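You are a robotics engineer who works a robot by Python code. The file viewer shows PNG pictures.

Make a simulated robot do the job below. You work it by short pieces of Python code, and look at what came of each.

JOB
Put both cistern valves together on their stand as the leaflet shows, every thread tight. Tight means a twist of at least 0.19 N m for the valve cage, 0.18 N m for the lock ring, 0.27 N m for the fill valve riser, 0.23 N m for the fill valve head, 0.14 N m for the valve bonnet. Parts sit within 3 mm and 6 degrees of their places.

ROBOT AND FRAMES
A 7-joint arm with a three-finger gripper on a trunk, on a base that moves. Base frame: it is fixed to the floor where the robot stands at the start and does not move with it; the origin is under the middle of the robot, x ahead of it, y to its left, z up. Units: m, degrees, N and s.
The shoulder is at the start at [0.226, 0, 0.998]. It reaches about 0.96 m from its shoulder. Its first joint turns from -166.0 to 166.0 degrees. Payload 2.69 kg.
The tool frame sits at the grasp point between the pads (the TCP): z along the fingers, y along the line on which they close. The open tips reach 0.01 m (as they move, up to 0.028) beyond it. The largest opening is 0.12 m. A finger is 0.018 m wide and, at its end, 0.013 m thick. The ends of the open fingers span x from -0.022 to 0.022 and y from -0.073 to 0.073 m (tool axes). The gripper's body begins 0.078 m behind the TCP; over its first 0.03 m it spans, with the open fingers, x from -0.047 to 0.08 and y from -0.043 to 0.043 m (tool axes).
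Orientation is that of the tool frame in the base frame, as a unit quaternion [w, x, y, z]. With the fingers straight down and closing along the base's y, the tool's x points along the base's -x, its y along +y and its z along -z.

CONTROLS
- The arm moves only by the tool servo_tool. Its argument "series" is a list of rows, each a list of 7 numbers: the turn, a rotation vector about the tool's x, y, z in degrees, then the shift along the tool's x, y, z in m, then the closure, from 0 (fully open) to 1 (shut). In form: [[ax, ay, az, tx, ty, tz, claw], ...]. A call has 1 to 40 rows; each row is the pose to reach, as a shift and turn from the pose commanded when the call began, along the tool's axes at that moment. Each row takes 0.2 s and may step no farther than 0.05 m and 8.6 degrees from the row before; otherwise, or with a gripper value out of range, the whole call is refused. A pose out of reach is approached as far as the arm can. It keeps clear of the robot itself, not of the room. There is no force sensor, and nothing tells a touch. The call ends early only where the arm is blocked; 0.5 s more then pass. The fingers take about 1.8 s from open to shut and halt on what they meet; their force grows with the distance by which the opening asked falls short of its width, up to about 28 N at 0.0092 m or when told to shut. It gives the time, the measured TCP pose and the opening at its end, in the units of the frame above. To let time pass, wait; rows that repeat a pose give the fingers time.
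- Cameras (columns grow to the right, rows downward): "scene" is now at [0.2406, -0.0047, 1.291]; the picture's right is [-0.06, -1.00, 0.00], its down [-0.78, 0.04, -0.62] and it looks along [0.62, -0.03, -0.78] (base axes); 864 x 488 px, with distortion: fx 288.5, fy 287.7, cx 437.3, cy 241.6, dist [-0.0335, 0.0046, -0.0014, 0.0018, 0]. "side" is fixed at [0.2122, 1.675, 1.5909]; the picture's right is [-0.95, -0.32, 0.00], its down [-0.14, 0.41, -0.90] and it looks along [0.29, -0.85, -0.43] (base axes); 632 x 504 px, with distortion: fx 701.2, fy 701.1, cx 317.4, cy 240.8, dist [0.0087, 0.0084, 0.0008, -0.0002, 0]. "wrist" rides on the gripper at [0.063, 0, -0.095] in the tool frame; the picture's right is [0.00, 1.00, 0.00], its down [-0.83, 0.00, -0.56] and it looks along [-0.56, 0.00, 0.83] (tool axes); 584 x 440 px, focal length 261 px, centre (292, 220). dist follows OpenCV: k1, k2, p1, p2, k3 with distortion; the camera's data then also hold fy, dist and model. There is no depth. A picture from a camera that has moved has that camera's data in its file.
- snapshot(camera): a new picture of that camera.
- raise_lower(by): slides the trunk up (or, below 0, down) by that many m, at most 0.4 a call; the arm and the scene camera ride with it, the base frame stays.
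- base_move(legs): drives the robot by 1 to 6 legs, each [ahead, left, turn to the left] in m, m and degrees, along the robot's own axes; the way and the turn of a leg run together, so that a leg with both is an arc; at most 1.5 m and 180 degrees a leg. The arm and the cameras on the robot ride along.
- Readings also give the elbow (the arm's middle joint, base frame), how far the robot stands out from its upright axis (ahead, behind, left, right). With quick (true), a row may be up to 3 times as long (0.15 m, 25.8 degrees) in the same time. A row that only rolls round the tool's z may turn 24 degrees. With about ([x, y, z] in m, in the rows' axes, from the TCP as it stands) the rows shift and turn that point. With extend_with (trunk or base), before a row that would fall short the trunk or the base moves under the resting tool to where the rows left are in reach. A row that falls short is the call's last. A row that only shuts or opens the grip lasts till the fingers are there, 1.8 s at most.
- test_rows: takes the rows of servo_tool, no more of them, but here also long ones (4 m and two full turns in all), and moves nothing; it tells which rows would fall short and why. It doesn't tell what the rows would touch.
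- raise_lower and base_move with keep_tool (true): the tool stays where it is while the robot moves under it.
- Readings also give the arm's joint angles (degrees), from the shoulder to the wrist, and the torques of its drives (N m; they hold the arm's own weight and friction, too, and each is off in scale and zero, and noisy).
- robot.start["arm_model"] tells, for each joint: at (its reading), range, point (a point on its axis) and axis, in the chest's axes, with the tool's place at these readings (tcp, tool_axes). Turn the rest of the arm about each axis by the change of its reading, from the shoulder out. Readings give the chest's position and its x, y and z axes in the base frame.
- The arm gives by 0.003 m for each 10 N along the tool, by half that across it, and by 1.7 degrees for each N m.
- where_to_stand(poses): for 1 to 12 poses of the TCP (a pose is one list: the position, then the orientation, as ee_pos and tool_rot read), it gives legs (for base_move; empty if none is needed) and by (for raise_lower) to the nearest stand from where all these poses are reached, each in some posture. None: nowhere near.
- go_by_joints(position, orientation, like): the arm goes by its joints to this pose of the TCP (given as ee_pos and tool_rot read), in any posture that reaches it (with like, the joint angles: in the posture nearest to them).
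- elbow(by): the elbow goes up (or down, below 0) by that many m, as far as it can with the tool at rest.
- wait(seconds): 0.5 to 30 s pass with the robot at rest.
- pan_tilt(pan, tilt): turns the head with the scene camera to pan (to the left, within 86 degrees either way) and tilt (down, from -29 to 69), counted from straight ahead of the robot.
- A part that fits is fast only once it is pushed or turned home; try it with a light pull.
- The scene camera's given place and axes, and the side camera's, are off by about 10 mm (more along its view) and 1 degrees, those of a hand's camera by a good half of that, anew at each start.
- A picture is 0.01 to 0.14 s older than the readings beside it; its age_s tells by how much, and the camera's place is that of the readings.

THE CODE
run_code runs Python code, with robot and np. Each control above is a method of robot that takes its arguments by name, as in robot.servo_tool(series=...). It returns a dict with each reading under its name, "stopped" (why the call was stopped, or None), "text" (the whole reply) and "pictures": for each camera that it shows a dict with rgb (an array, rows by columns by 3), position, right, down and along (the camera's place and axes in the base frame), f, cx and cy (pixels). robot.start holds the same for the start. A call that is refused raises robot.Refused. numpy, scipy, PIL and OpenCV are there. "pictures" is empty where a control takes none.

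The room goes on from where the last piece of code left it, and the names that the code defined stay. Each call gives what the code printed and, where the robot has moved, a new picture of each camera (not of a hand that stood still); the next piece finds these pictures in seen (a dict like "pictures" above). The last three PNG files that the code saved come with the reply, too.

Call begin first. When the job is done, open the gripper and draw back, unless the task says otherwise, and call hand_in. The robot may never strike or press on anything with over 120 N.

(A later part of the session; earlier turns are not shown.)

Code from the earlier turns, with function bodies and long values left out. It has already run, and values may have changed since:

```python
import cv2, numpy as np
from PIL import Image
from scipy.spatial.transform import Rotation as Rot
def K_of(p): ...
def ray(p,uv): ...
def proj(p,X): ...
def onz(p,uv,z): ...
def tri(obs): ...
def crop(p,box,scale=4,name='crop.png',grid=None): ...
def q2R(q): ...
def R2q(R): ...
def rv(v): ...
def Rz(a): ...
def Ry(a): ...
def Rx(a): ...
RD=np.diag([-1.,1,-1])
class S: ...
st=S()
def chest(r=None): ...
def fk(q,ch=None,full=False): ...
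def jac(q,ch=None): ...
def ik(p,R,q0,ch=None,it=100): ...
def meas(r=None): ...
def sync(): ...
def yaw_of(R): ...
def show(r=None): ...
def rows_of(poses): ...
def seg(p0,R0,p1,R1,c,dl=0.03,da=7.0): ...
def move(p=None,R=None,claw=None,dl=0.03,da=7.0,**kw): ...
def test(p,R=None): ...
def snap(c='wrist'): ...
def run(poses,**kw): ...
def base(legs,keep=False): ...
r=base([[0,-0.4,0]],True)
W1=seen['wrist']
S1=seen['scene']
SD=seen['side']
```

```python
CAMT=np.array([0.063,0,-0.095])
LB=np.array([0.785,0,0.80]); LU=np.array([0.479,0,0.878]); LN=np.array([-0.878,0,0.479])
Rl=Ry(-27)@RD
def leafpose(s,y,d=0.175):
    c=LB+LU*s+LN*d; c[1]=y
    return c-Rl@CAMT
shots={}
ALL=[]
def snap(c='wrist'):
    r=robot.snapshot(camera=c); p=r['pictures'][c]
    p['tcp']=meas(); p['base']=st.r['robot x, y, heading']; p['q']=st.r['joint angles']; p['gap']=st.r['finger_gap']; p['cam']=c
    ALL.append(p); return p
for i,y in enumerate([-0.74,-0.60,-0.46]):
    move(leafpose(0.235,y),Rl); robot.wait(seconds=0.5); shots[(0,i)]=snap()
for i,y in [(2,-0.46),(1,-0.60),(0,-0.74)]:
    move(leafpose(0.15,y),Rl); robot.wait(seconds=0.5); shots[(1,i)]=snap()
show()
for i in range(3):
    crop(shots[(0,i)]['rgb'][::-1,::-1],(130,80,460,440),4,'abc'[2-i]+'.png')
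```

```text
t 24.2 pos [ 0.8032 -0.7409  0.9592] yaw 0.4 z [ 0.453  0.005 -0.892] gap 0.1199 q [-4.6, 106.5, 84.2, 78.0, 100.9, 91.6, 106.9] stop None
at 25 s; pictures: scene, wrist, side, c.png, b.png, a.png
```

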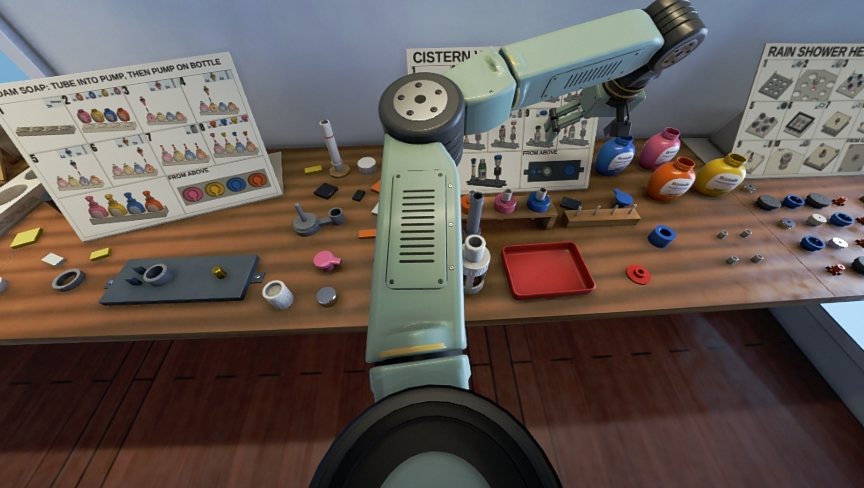

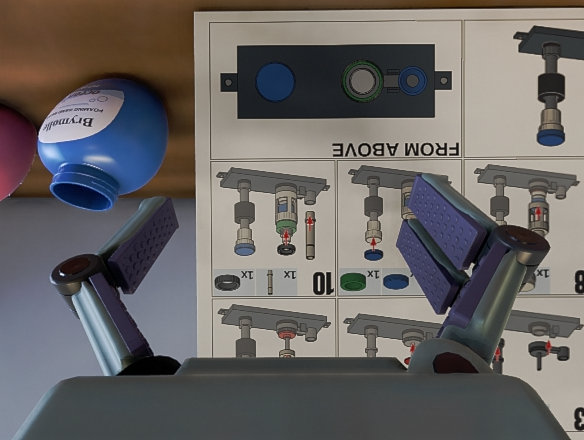

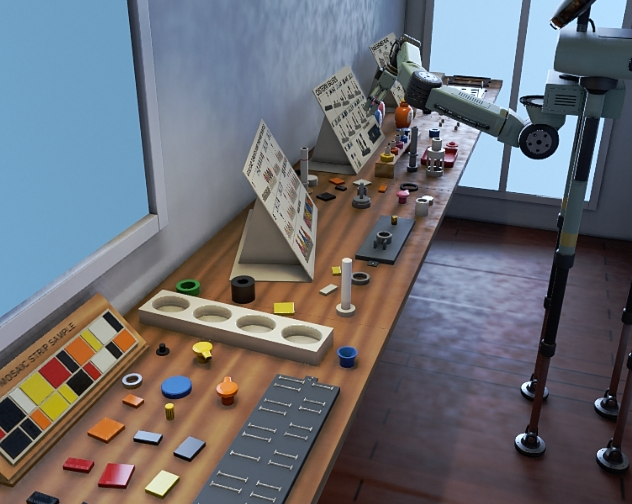

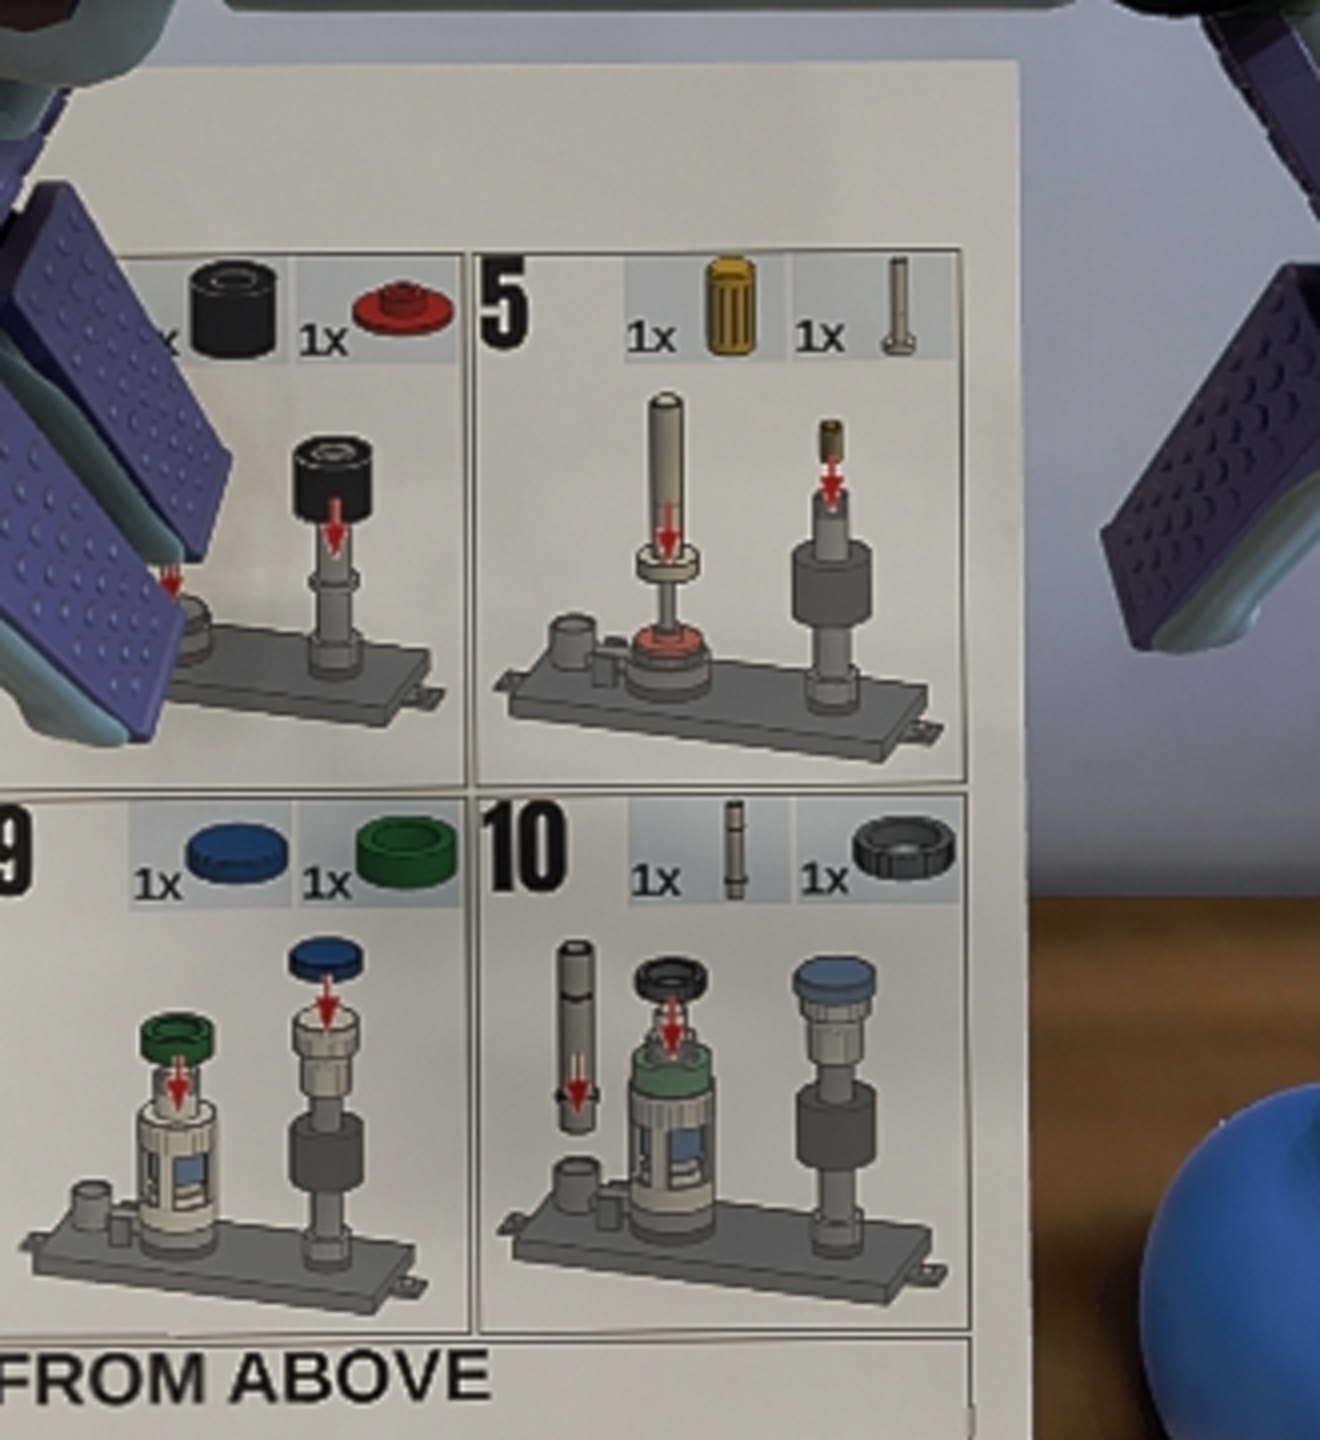

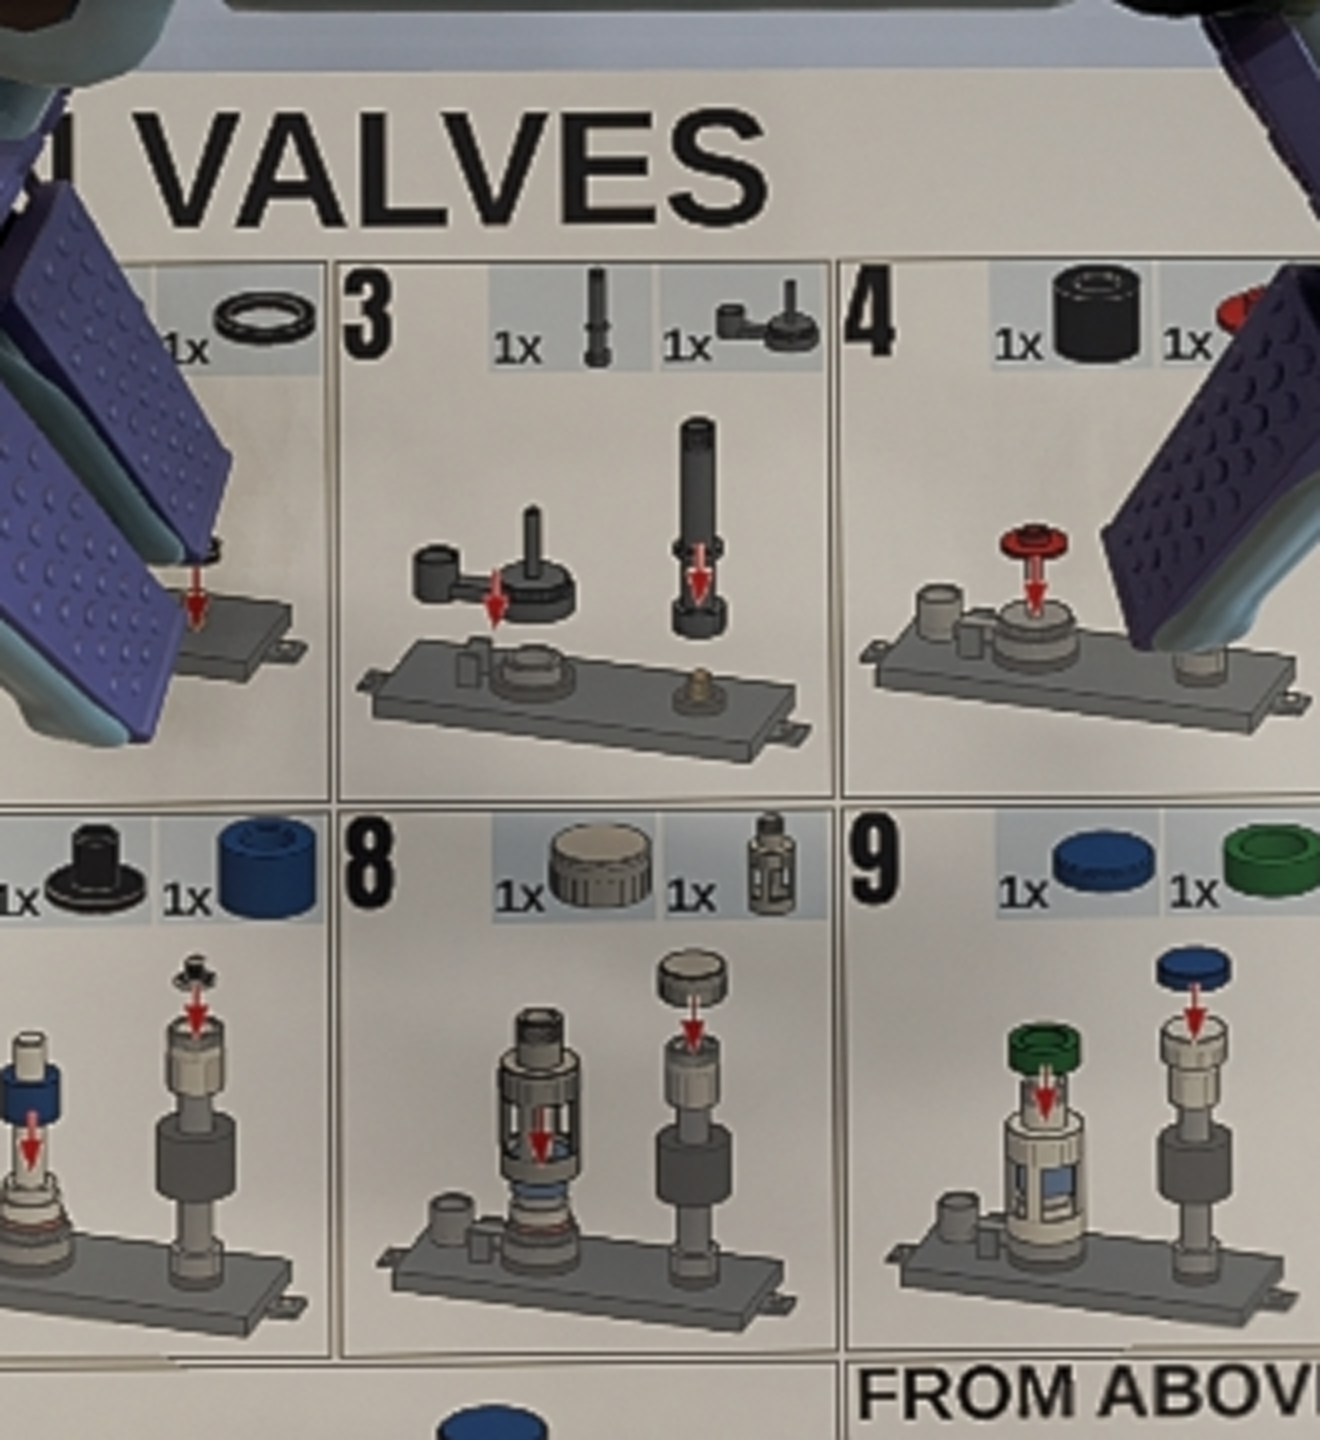

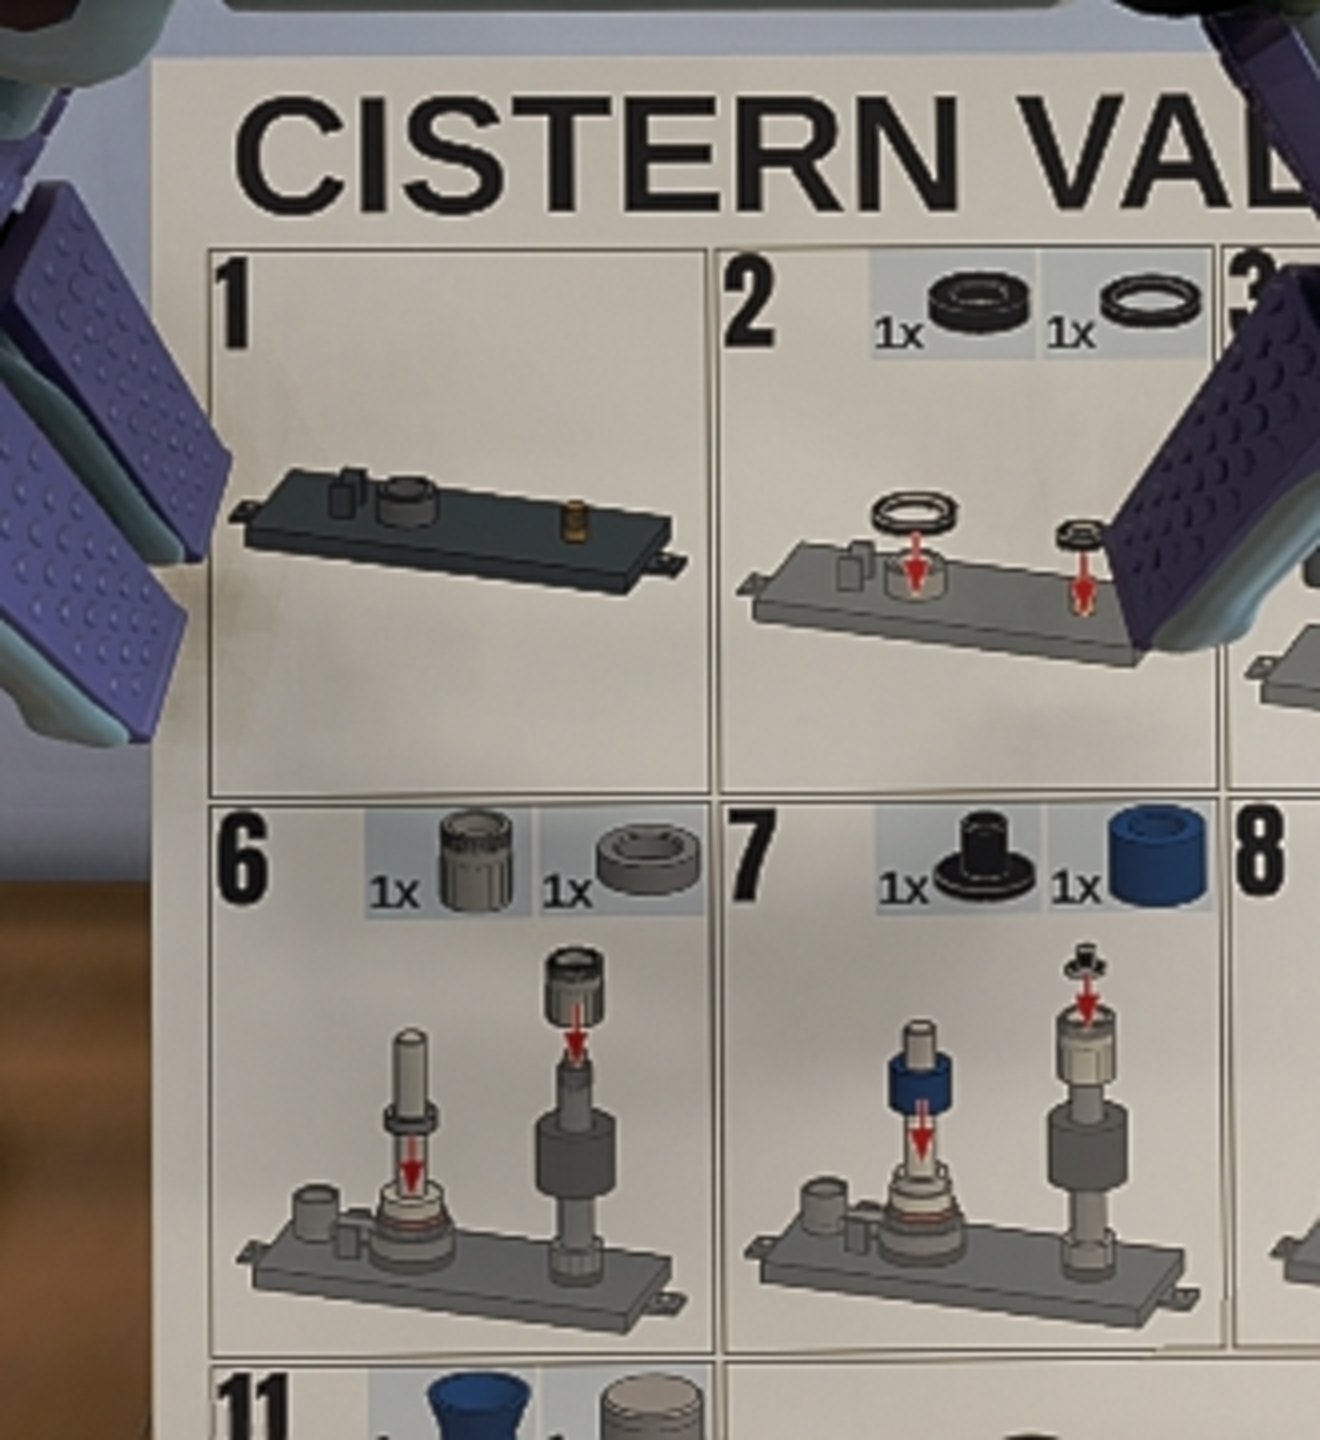

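```python
crop(shots[(1,2)]['rgb'][::-1,::-1],(150,260,584,440),4,'a.png')
crop(shots[(1,1)]['rgb'][::-1,::-1],(150,260,400,440),6,'b.png')
crop(shots[(1,0)]['rgb'][::-1,::-1],(100,260,400,440),5,'c.png')
```

```text
at 25 s; pictures: a.png, b.png, c.png
```

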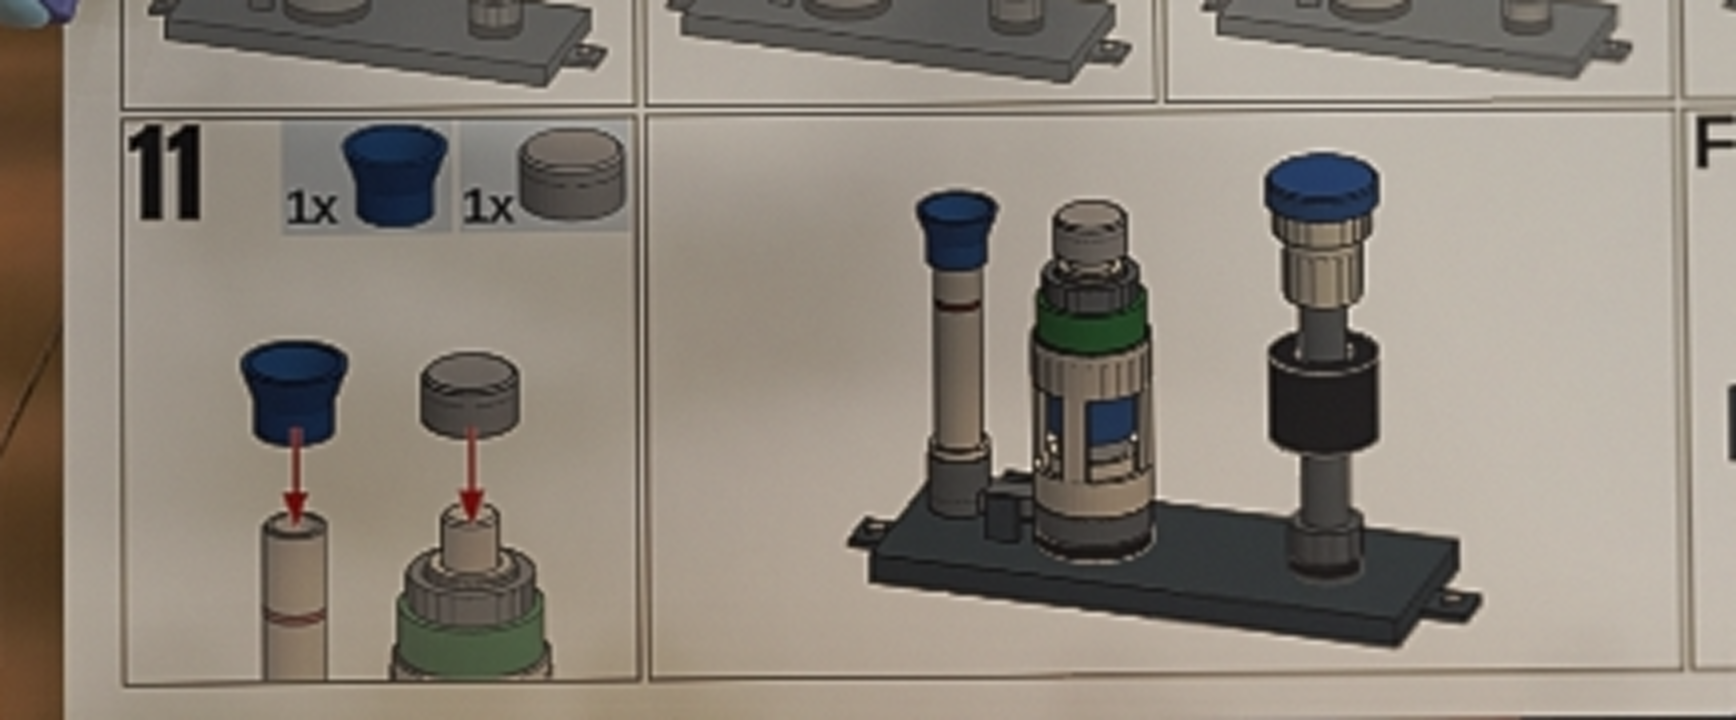

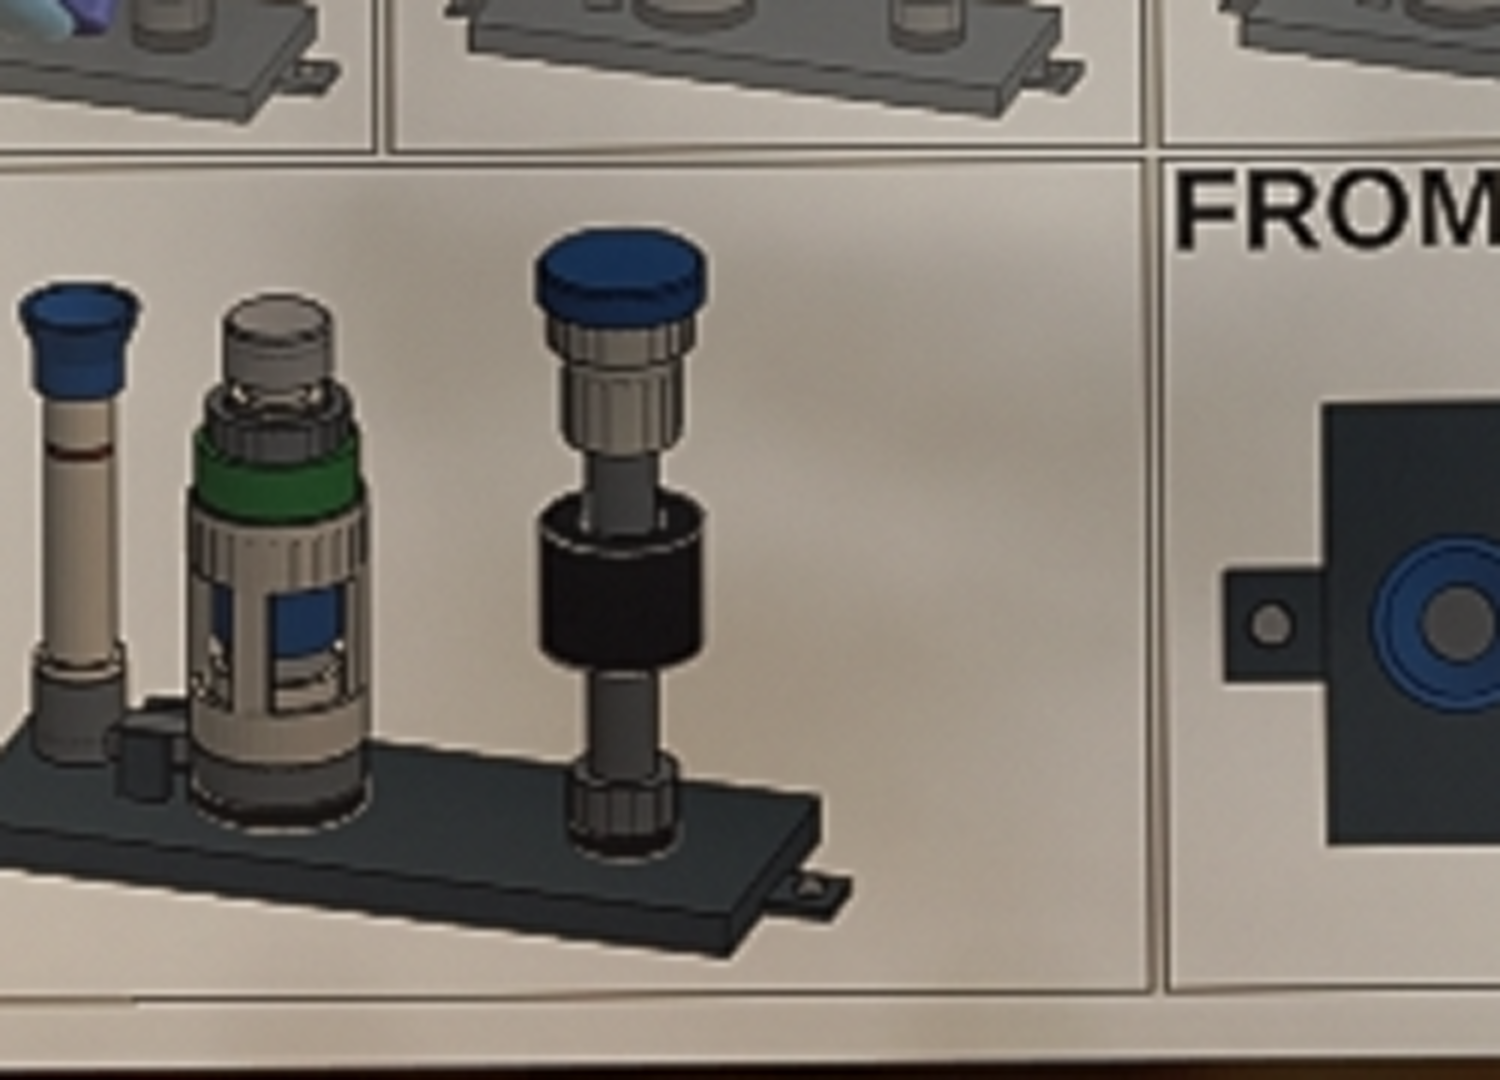

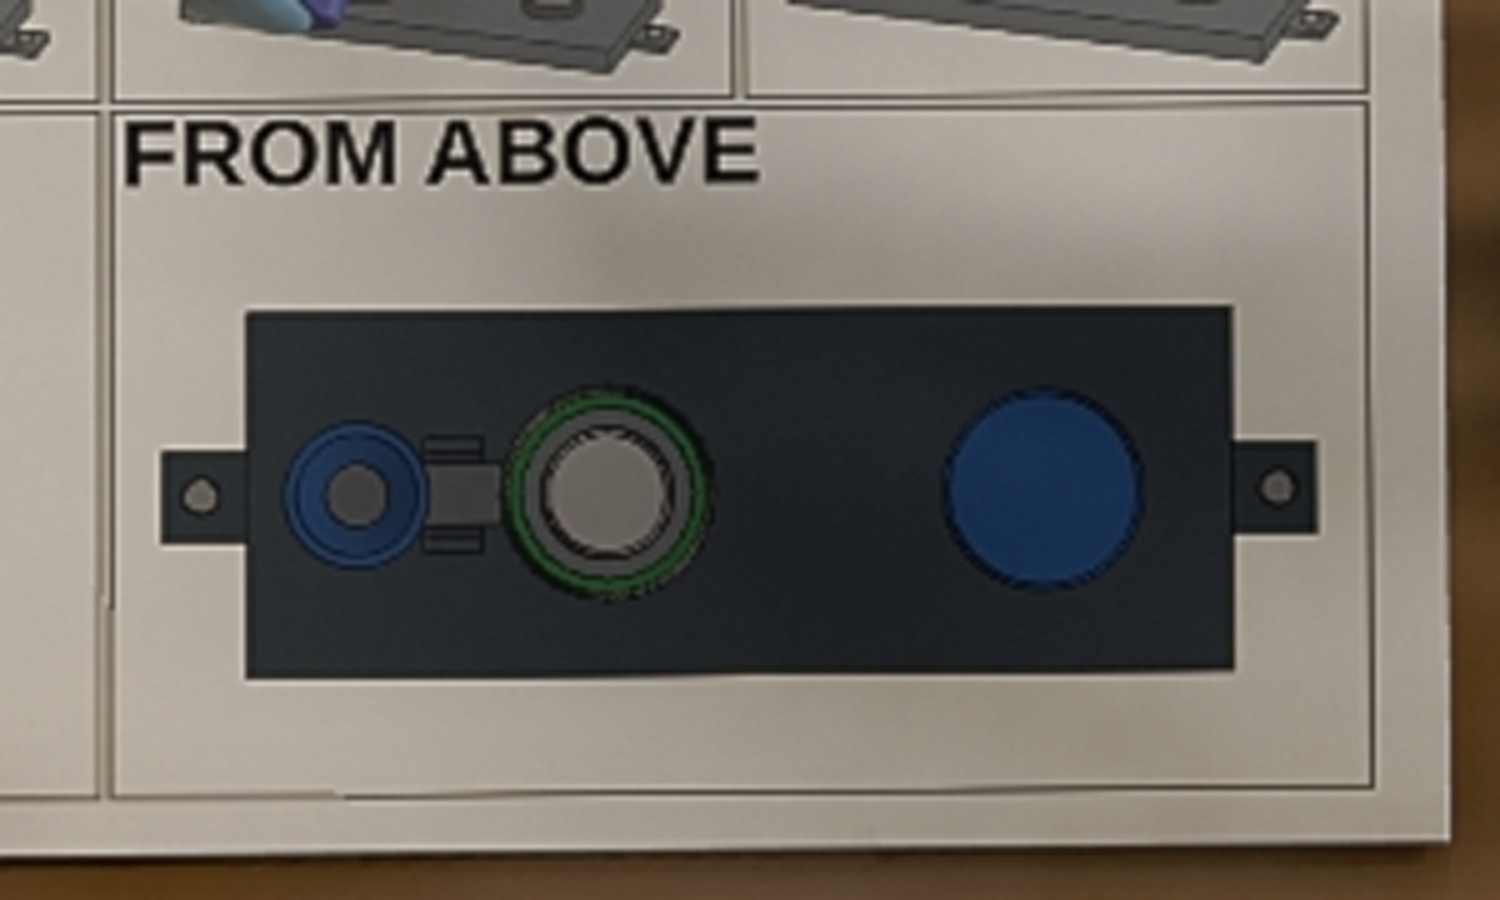

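```python
move(leafpose(0.235,-0.62,0.21),Rl)
cal=[]
def calshot(p,R):
    move(p,R,da=8); st.r=robot.wait(seconds=0.5); cal.append(snap()); print(st.r['joint angles'],st.r['elbow'])
Rn=Ry(-52)@RD
c0=np.array([0.78,-0.60,1.06])
calshot(c0,Rl)
calshot(c0,Rn)
calshot(c0+[0,0.03,0],Rn@Rz(40))
calshot(c0+[0,-0.03,0],Rn@Rz(-45))
calshot(c0+[0,-0.05,-0.01],Rn@Rz(-90))
calshot(c0+[0,-0.03,0.0],Rn@Rz(-135))
calshot(c0+[0,0,0.0],Ry(-58)@RD@Rz(-178))
```

```text
[-25.5, 112.1, 70.2, 90.1, 92.5, 98.5, 113.8] [0.5361, -0.2871, 1.1494]
[-32.1, 110.1, 71.0, 111.1, 115.8, 91.1, 100.7] [0.5298, -0.2507, 1.1323]
[-38.0, 111.7, 70.8, 113.7, 113.5, 87.5, 141.3] [0.5109, -0.2239, 1.1412]
[-24.2, 102.8, 67.5, 108.2, 123.0, 99.6, 58.4] [0.5564, -0.2877, 1.0915]
[-20.7, 101.5, 68.6, 107.1, 125.6, 100.7, 12.6] [0.5684, -0.3065, 1.0829]
[-24.1, 102.9, 67.7, 108.3, 123.0, 99.5, -31.6] [0.5568, -0.2917, 1.0904]
[-29.2, 100.0, 66.9, 115.1, 129.8, 99.0, -74.7] [0.5522, -0.2568, 1.0736]
at 41 s; pictures: scene, wrist, side
```

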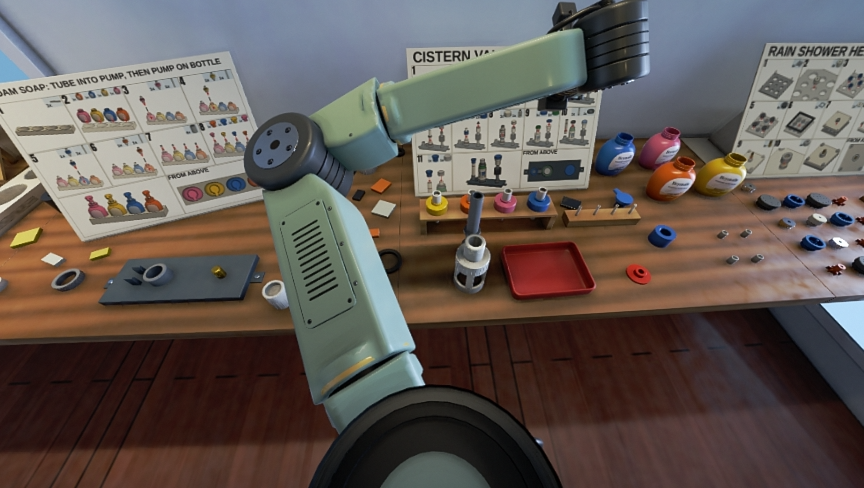

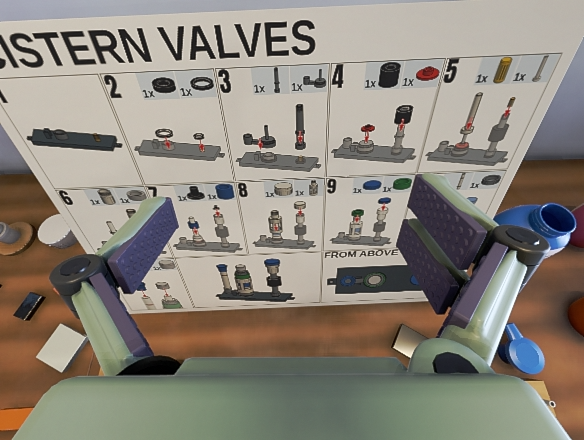

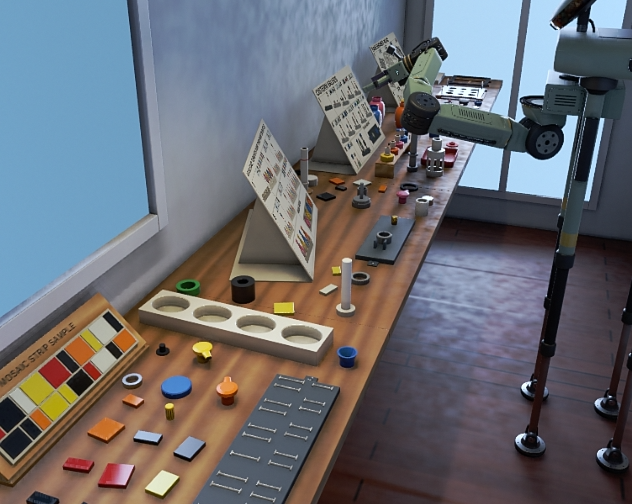

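```python
calshot([0.76,-0.60,1.06],Ry(-70)@RD@Rz(-178))
calshot([0.76,-0.64,1.08],Rz(15)@Ry(-50)@RD@Rz(-100))
calshot([0.75,-0.56,1.08],Rz(-20)@Ry(-40)@RD@Rz(-20))
calshot([0.74,-0.66,1.08],Rz(20)@Ry(-30)@RD@Rz(10))
calshot([0.76,-0.60,1.08],Ry(-5)@RD)
calshot([0.66,-0.60,1.08],Ry(-20)@RD)
views=list(shots.values())+cal
# mask of gripper (open)
GM=np.ones((440,584),np.uint8)*255
cv2.fillPoly(GM,[np.array([(0,400),(40,370),(85,365),(42,275),(55,250),(95,245),(150,190),(175,192),(185,228),(140,300),(165,350),(400,350),(425,330),(388,250),(412,165),(445,170),(500,218),(545,222),(556,255),(505,365),(550,378),(584,410),(584,440),(0,440)])],0)
E=np.array([0,-1.,0]); PX=0.0006
def rect(p):
    a,b=np.meshgrid(np.arange(760),np.arange(560))
    X=LB+np.array([0,-0.37,0])+a[...,None]*PX*E+(0.33-b[...,None]*PX)*LU
    uv=proj(p,X.reshape(-1,3)).reshape(560,760,2).astype(np.float32)
    im=cv2.remap(cv2.cvtColor(p['rgb'],cv2.COLOR_RGB2GRAY),uv[...,0],uv[...,1],cv2.INTER_CUBIC)
    m=cv2.remap(GM,uv[...,0],uv[...,1],cv2.INTER_NEAREST)
    return im,m,uv
RE=[rect(p) for p in views]
Image.fromarray(np.vstack([np.hstack([cv2.resize(np.minimum(RE[i*5+j][0],RE[i*5+j][1]) if i*5+j<len(RE) else RE[0][0]*0,None,fx=.45,fy=.45) for j in range(5)]) for i in range(4)])).save('a.png')
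```

```text
[-32.5, 103.5, 73.2, 124.9, 139.8, 97.0, -84.5] [0.5373, -0.2399, 1.094]
[-19.1, 119.8, 78.0, 101.0, 108.7, 101.4, -13.6] [0.5297, -0.3341, 1.1845]
[-43.2, 108.5, 61.6, 109.2, 93.9, 84.3, 108.3] [0.4923, -0.194, 1.1272]
[-12.7, 120.0, 77.4, 85.3, 91.1, 106.2, 98.7] [0.5363, -0.3682, 1.1864]
[-16.7, 113.7, 71.0, 69.0, 77.4, 112.3, 121.9] [0.5452, -0.3367, 1.1555]
[-29.7, 115.0, 61.8, 102.8, 78.2, 105.7, 101.4] [0.518, -0.2678, 1.1654]
at 54 s; pictures: scene, wrist, side, a.png
```

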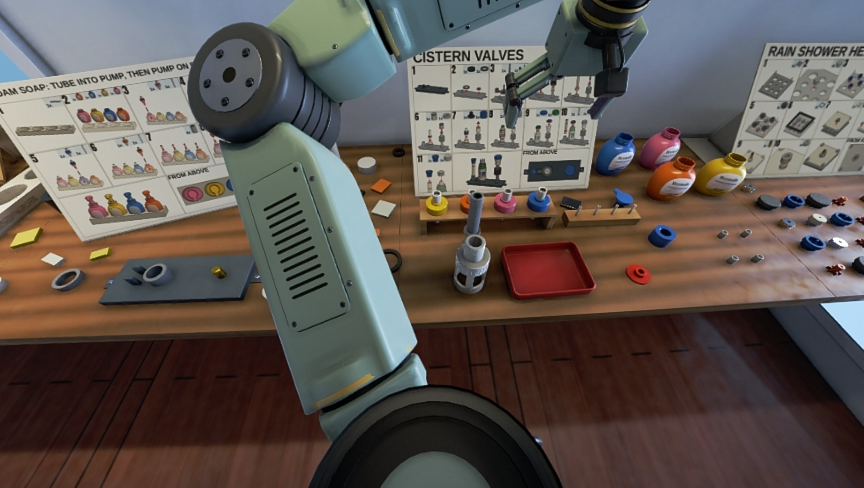

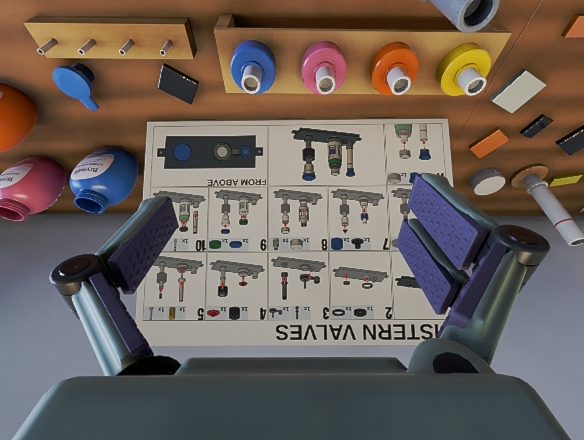

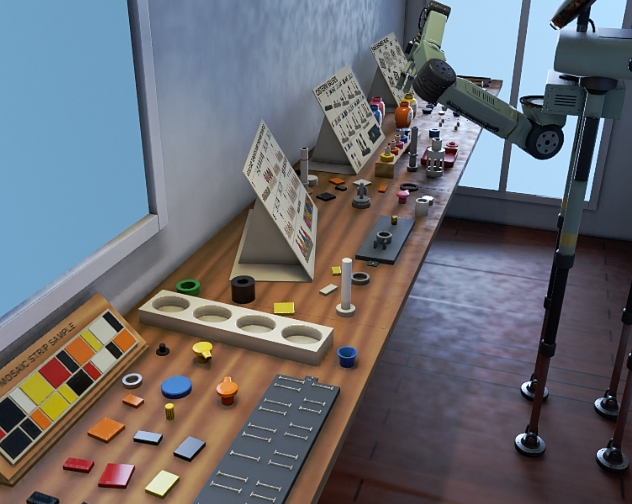

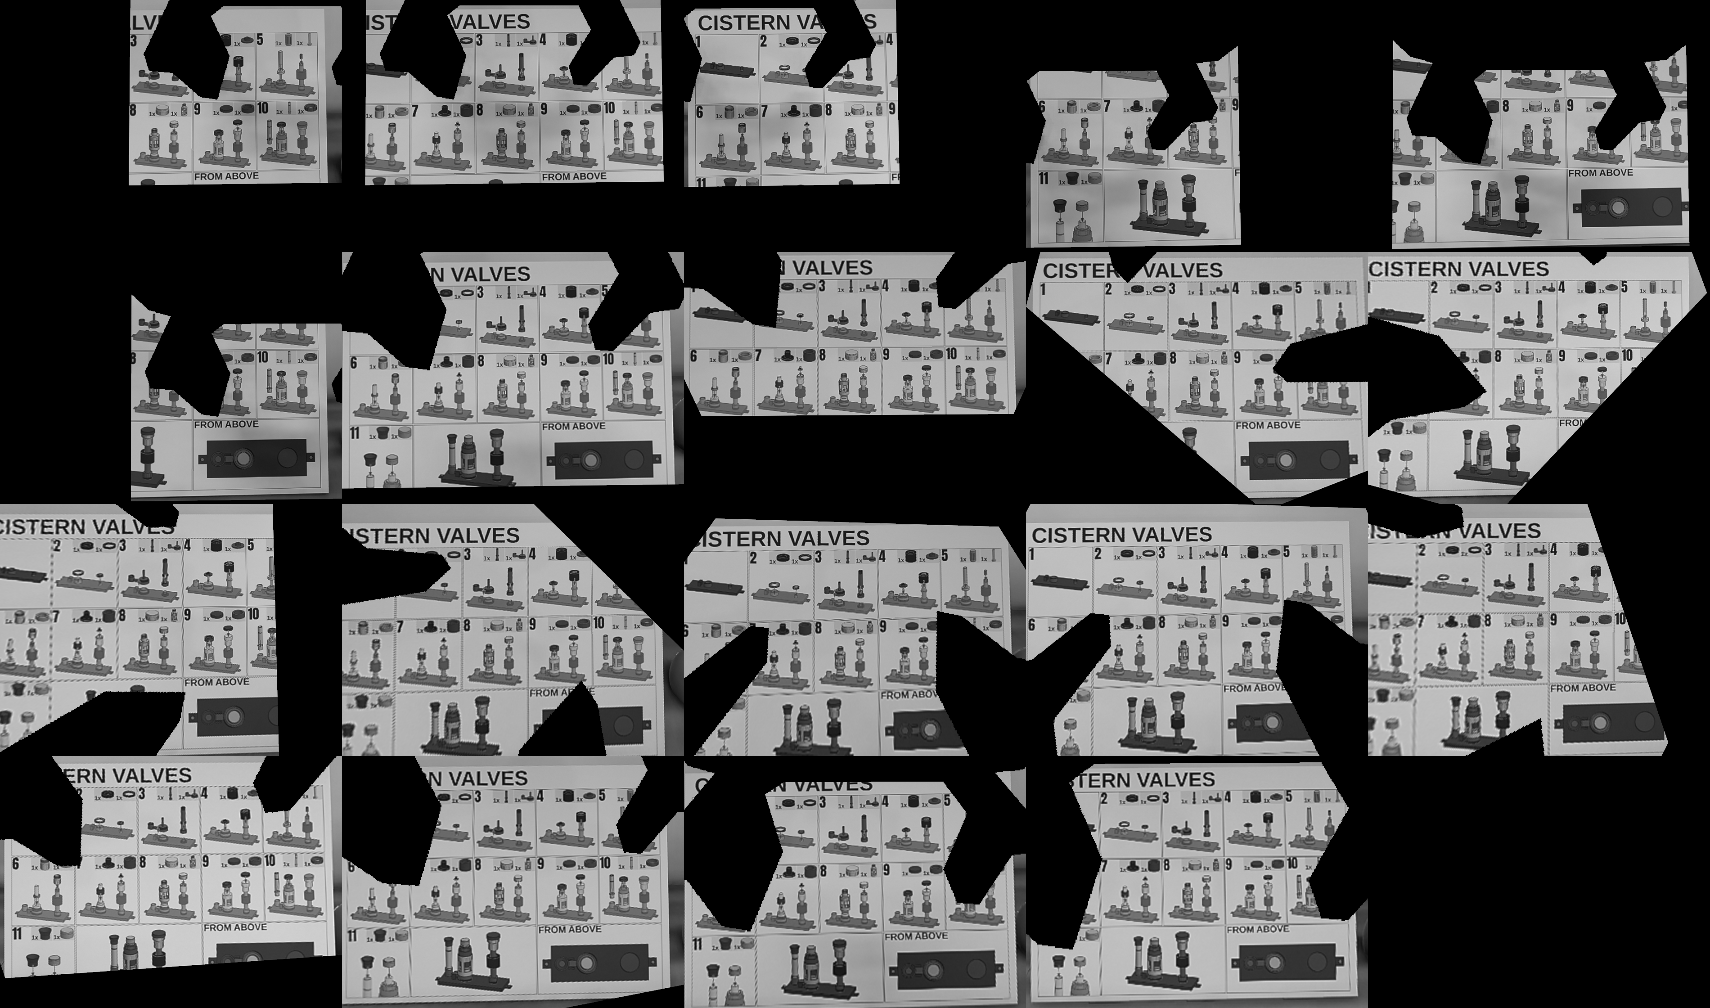

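```python
from scipy.optimize import least_squares
def Rc_of(p):
    M=np.stack([p['right'],p['down'],p['along']],1); U,_,Vt=np.linalg.svd(M); return U@Vt
Rs=[p['tcp'][1].T@Rc_of(p) for p in views]; ts=np.array([p['tcp'][1].T@(p['position']-p['tcp'][0]) for p in views])
RTC=Rot.from_matrix(Rs).mean().as_matrix(); print(RTC, ts.mean(0), ts.std(0), np.degrees([Rot.from_matrix(RTC.T@R).magnitude() for R in Rs]))
sift=cv2.SIFT_create(contrastThreshold=0.02)
KP=[]
for im,m,uv in RE:
    m2=cv2.erode(m,np.ones((15,15),np.uint8)); m2[:, :12]=0; m2[:,720:]=0; m2[545:]=0
    k,d=sift.detectAndCompute(im,m2)
    xy=np.array([q.pt for q in k],np.float32)
    o=cv2.remap(uv,xy[None,:,0],xy[None,:,1],cv2.INTER_LINEAR)[0]
    KP.append((xy,d,o))
bf=cv2.BFMatcher(); PAIRS=[]
rng=np.random.default_rng(0)
for i in range(len(views)):
    for j in range(i+1,len(views)):
        mm=bf.knnMatch(KP[i][1],KP[j][1],k=2)
        g=[(a.queryIdx,a.trainIdx) for a,b in mm if a.distance<0.7*b.distance and np.linalg.norm(KP[i][0][a.queryIdx]-KP[j][0][a.trainIdx])<70]
        if len(g)<25: continue
        g=np.array(g); H,inl=cv2.findHomography(KP[i][0][g[:,0]],KP[j][0][g[:,1]],cv2.RANSAC,1.0)
        g=g[inl.ravel()>0]
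        if len(g)<20: continue
        g=g[rng.permutation(len(g))[:40]]
        PAIRS.append((i,j,KP[i][2][g[:,0]].astype(float),KP[j][2][g[:,1]].astype(float)))
print(len(PAIRS))
I=np.concatenate([[i]*len(a) for i,j,a,b in PAIRS]);J=np.concatenate([[j]*len(a) for i,j,a,b in PAIRS])
A=np.concatenate([a for i,j,a,b in PAIRS]);B=np.concatenate([b for i,j,a,b in PAIRS])
RC=np.array([Rc_of(p) for p in views]);PC=np.array([p['position'] for p in views]);N=len(views)
def resid(x,per=True,free_int=False):
    dR=Rot.from_rotvec(x[:3]).as_matrix()
    R=RC@dR; P=PC+RC@x[3:6]
    e=x[13:].reshape(N,6)
    if per:
        R=Rot.from_rotvec(e[:,:3]).as_matrix()@R; P=P+e[:,3:]
    f=261.4+x[9]*free_int; c=np.array([291.5,219.5])+x[10:12]*free_int; k=x[12]*free_int
    n=Rot.from_rotvec([0,x[6],x[7]]).apply(LN); d=n@(LB+[0,-0.6,0]+LU*0.15)+x[8]
    def back(idx,uv):
        u=(uv-c)/f; u=u*(1+k*(u**2).sum(1,keepdims=True))
        v=np.einsum('nij,nj->ni',R[idx],np.c_[u,np.ones(len(u))]); t=(d-P[idx]@n)/(v@n); return P[idx]+v*t[:,None],t
    X1,t1=back(I,A);X2,t2=back(J,B)
    D=(X1-X2)/((t1+t2)[:,None]/2)*f/0.4
    return np.r_[D@E,D@LU,(e/np.array([0.001]*3+[0.0004]*3)).ravel()*2,x[9:13]*1e-3]
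for per,fi in [(False,False),(True,False),(True,True)]:
    sol=least_squares(resid,np.zeros(13+6*N),args=(per,fi),loss='soft_l1',x_scale=np.r_[[.01]*9,1,1,1,.01,[.001]*6*N],max_nfev=25)
    x=sol.x; print('rot deg',np.degrees(x[:3]),'t mm',x[3:6]*1e3,'plane',x[6:9],'int',x[9:13],'rms px',np.sqrt(np.mean(sol.fun[:2*len(I)]**2))*0.4)
    if per and not fi: XCAL=x.copy()
e=XCAL[13:].reshape(N,6); print(np.c_[np.degrees(e[:,:3]),e[:,3:]*1e3].round(2))
```

```text
[[ 0.0047 -0.8315 -0.5556]
 [ 1.      0.0041  0.0023]
 [ 0.0003 -0.5556  0.8315]] [ 0.063  -0.0008 -0.095 ] [0.001  0.0012 0.0009] [0.1783 0.2753 0.199  0.0807 0.2106 0.2282 0.1083 0.1499 0.1794 0.139  0.0762 0.2496 0.1438 0.0865 0.1012 0.0844 0.0902 0.1129 0.2147]
171
rot deg [0.1032 0.4436 0.1438] t mm [ -0.1858  -2.538  -14.6573] plane [0.0236 0.0237 0.0249] int [0. 0. 0. 0.] rms px 0.9055521466864684
rot deg [0.2618 0.4165 0.1239] t mm [ -0.0363  -1.6713 -14.8069] plane [0.0243 0.021  0.0253] int [-0. -0.  0. -0.] rms px 0.19885958436663734
rot deg [0.2972 0.4224 0.1288] t mm [ -0.0111  -1.8334 -14.2775] plane [0.0245 0.021  0.0251] int [-0.403   0.0368 -0.2443 -0.0001] rms px 0.19885117580176975
[[ 0.02  0.03 -0.01  0.05  0.17 -0.27]
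 [-0.05  0.03  0.    0.2  -0.44 -0.63]
 [ 0.04 -0.05 -0.08 -0.56 -0.19  0.21]
 [-0.02  0.14  0.03 -0.42  0.53 -0.03]
 [ 0.03  0.05  0.06  0.59 -0.35 -0.33]
 [ 0.01  0.09  0.01 -0.33  0.24  0.1 ]
 [ 0.03 -0.    0.01 -0.   -0.68 -0.28]
 [ 0.    0.01 -0.    0.4  -0.73  0.36]
 [-0.   -0.06  0.02  0.93  0.1  -0.65]
 [-0.03 -0.04  0.06 -0.51  0.16  0.04]
 [ 0.02 -0.02 -0.03 -0.24 -1.03  0.16]
 [ 0.01 -0.01 -0.    0.2  -0.4   0.51]
 [-0.05  0.03 -0.05  0.01 -0.09  0.34]
 [ 0.05 -0.    0.01 -0.76  0.93 -0.82]
 [-0.   -0.    0.02 -0.18  0.13 -0.  ]
 [-0.04 -0.04 -0.05  0.39  0.37  0.03]
 [ 0.04 -0.03 -0.01  0.32  1.    0.15]
 [-0.05  0.01  0.    0.25 -0.   -0.17]
 [-0.02 -0.01  0.02 -1.02 -0.02  0.24]]
at 54 s; pictures: none, as the robot has not moved
```

```python
r=robot.snapshot(camera='wrist'); print(r['text']); print({k:v for k,v in r['pictures']['wrist'].items() if k!='rgb'})
print(st.p, R2q(st.R))
for k in range(3):
    r=robot.wait(seconds=0.5); print(r['ee_pos'],r['tool_rot'],r['joint angles'],r['joint torques'],r['robot x, y, heading'],r['chest position'])
    p=robot.snapshot(camera='wrist')['pictures']['wrist']; print(p['position'],p['right'],p['along'])
for p,t,R in zip(views,ts,Rs): print(t*1e3, np.degrees(Rot.from_matrix(R@RTC.T).as_rotvec()).round(2))
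```

```text
taken
{'position': array([ 0.5689, -0.6007,  1.1466]), 'right': array([-0.0039,  1.    , -0.006 ]), 'down': array([0.5925, 0.0071, 0.8056]), 'along': array([ 0.8056, -0.0005, -0.5925]), 'f': 261.4, 'cx': 292.0, 'cy': 220.0, 'age_s': 0.073}
[ 0.66 -0.6   1.08] [0.1736481776669304, 5.88315011155445e-18, 0.9848077530122081, 7.406371799066458e-18]
[0.6591, -0.6003, 1.0792] [0.173, -0.002, 0.985, -0.002] [-29.7, 115.0, 61.8, 102.8, 78.2, 105.8, 101.4] [-1.15, 9.88, -5.27, -5.54, 0.62, -0.16, 0.13] [-0.0007, -0.4061, 0.4] [0.128, -0.4021, 0.9984]
[ 0.569  -0.6007  1.1466] [-0.0039  1.     -0.006 ] [ 0.8055 -0.0004 -0.5926]
[0.6591, -0.6003, 1.0792] [0.173, -0.002, 0.985, -0.001] [-29.7, 115.0, 61.8, 102.8, 78.2, 105.8, 101.4] [-1.12, 9.52, -5.31, -5.85, 0.66, -0.16, 0.1] [-0.0007, -0.4061, 0.4] [0.128, -0.4021, 0.9984]
[ 0.569  -0.6007  1.1466] [-0.0039  1.     -0.0059] [ 0.8056 -0.0004 -0.5925]
[0.6591, -0.6003, 1.0792] [0.173, -0.002, 0.985, -0.002] [-29.7, 115.0, 61.8, 102.8, 78.2, 105.8, 101.4] [-1.19, 9.44, -5.2, -5.81, 0.64, -0.16, 0.13] [-0.0007, -0.4061, 0.4] [0.128, -0.4021, 0.9984]
[ 0.569  -0.6007  1.1466] [-0.0039  1.     -0.006 ] [ 0.8056 -0.0004 -0.5925]
[ 63.728   -2.4927 -93.6452] [ 0.08 -0.16  0.01]
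[ 61.7459  -0.2284 -97.1354] [-0.24  0.13  0.01]
[ 61.8343  -2.3713 -94.1546] [-0.1   0.11 -0.13]
[ 62.1437  -1.4509 -94.194 ] [0.04 0.04 0.06]
[ 63.4744  -0.0728 -95.1078] [ 0.11 -0.03  0.18]
[ 63.2104  -0.4868 -95.2672] [ 0.14 -0.18 -0.02]
[ 63.2513  -0.6086 -95.623 ] [ 0.04 -0.08 -0.06]
[ 64.4214  -0.3159 -95.6148] [ 0.07 -0.13  0.01]
[ 64.0088  -1.3467 -96.6138] [ 0.17 -0.02  0.04]
[ 62.5669  -1.5306 -94.1343] [-0.1   0.04  0.09]
[ 62.1853  -0.9715 -94.3688] [-0.06  0.05 -0.  ]
[ 63.116   -0.2081 -94.4378] [-0.02  0.1  -0.23]
[ 61.2607  -0.4395 -94.7554] [0.12 0.09 0.  ]
[ 63.6484   2.4173 -95.8403] [-0.08  0.03 -0.01]
[ 64.1748   0.1749 -95.2019] [-0.04 -0.09 -0.03]
[ 63.6071   0.1491 -95.287 ] [-0.07  0.01 -0.04]
[ 64.8635  -3.0229 -94.6336] [ 0.    0.03 -0.08]
[ 62.6568  -1.1854 -95.6184] [-0.1   0.06 -0.  ]
[ 61.7425  -0.4195 -94.0671] [0.04 0.01 0.21]
at 56 s; pictures: scene, wrist, side
```

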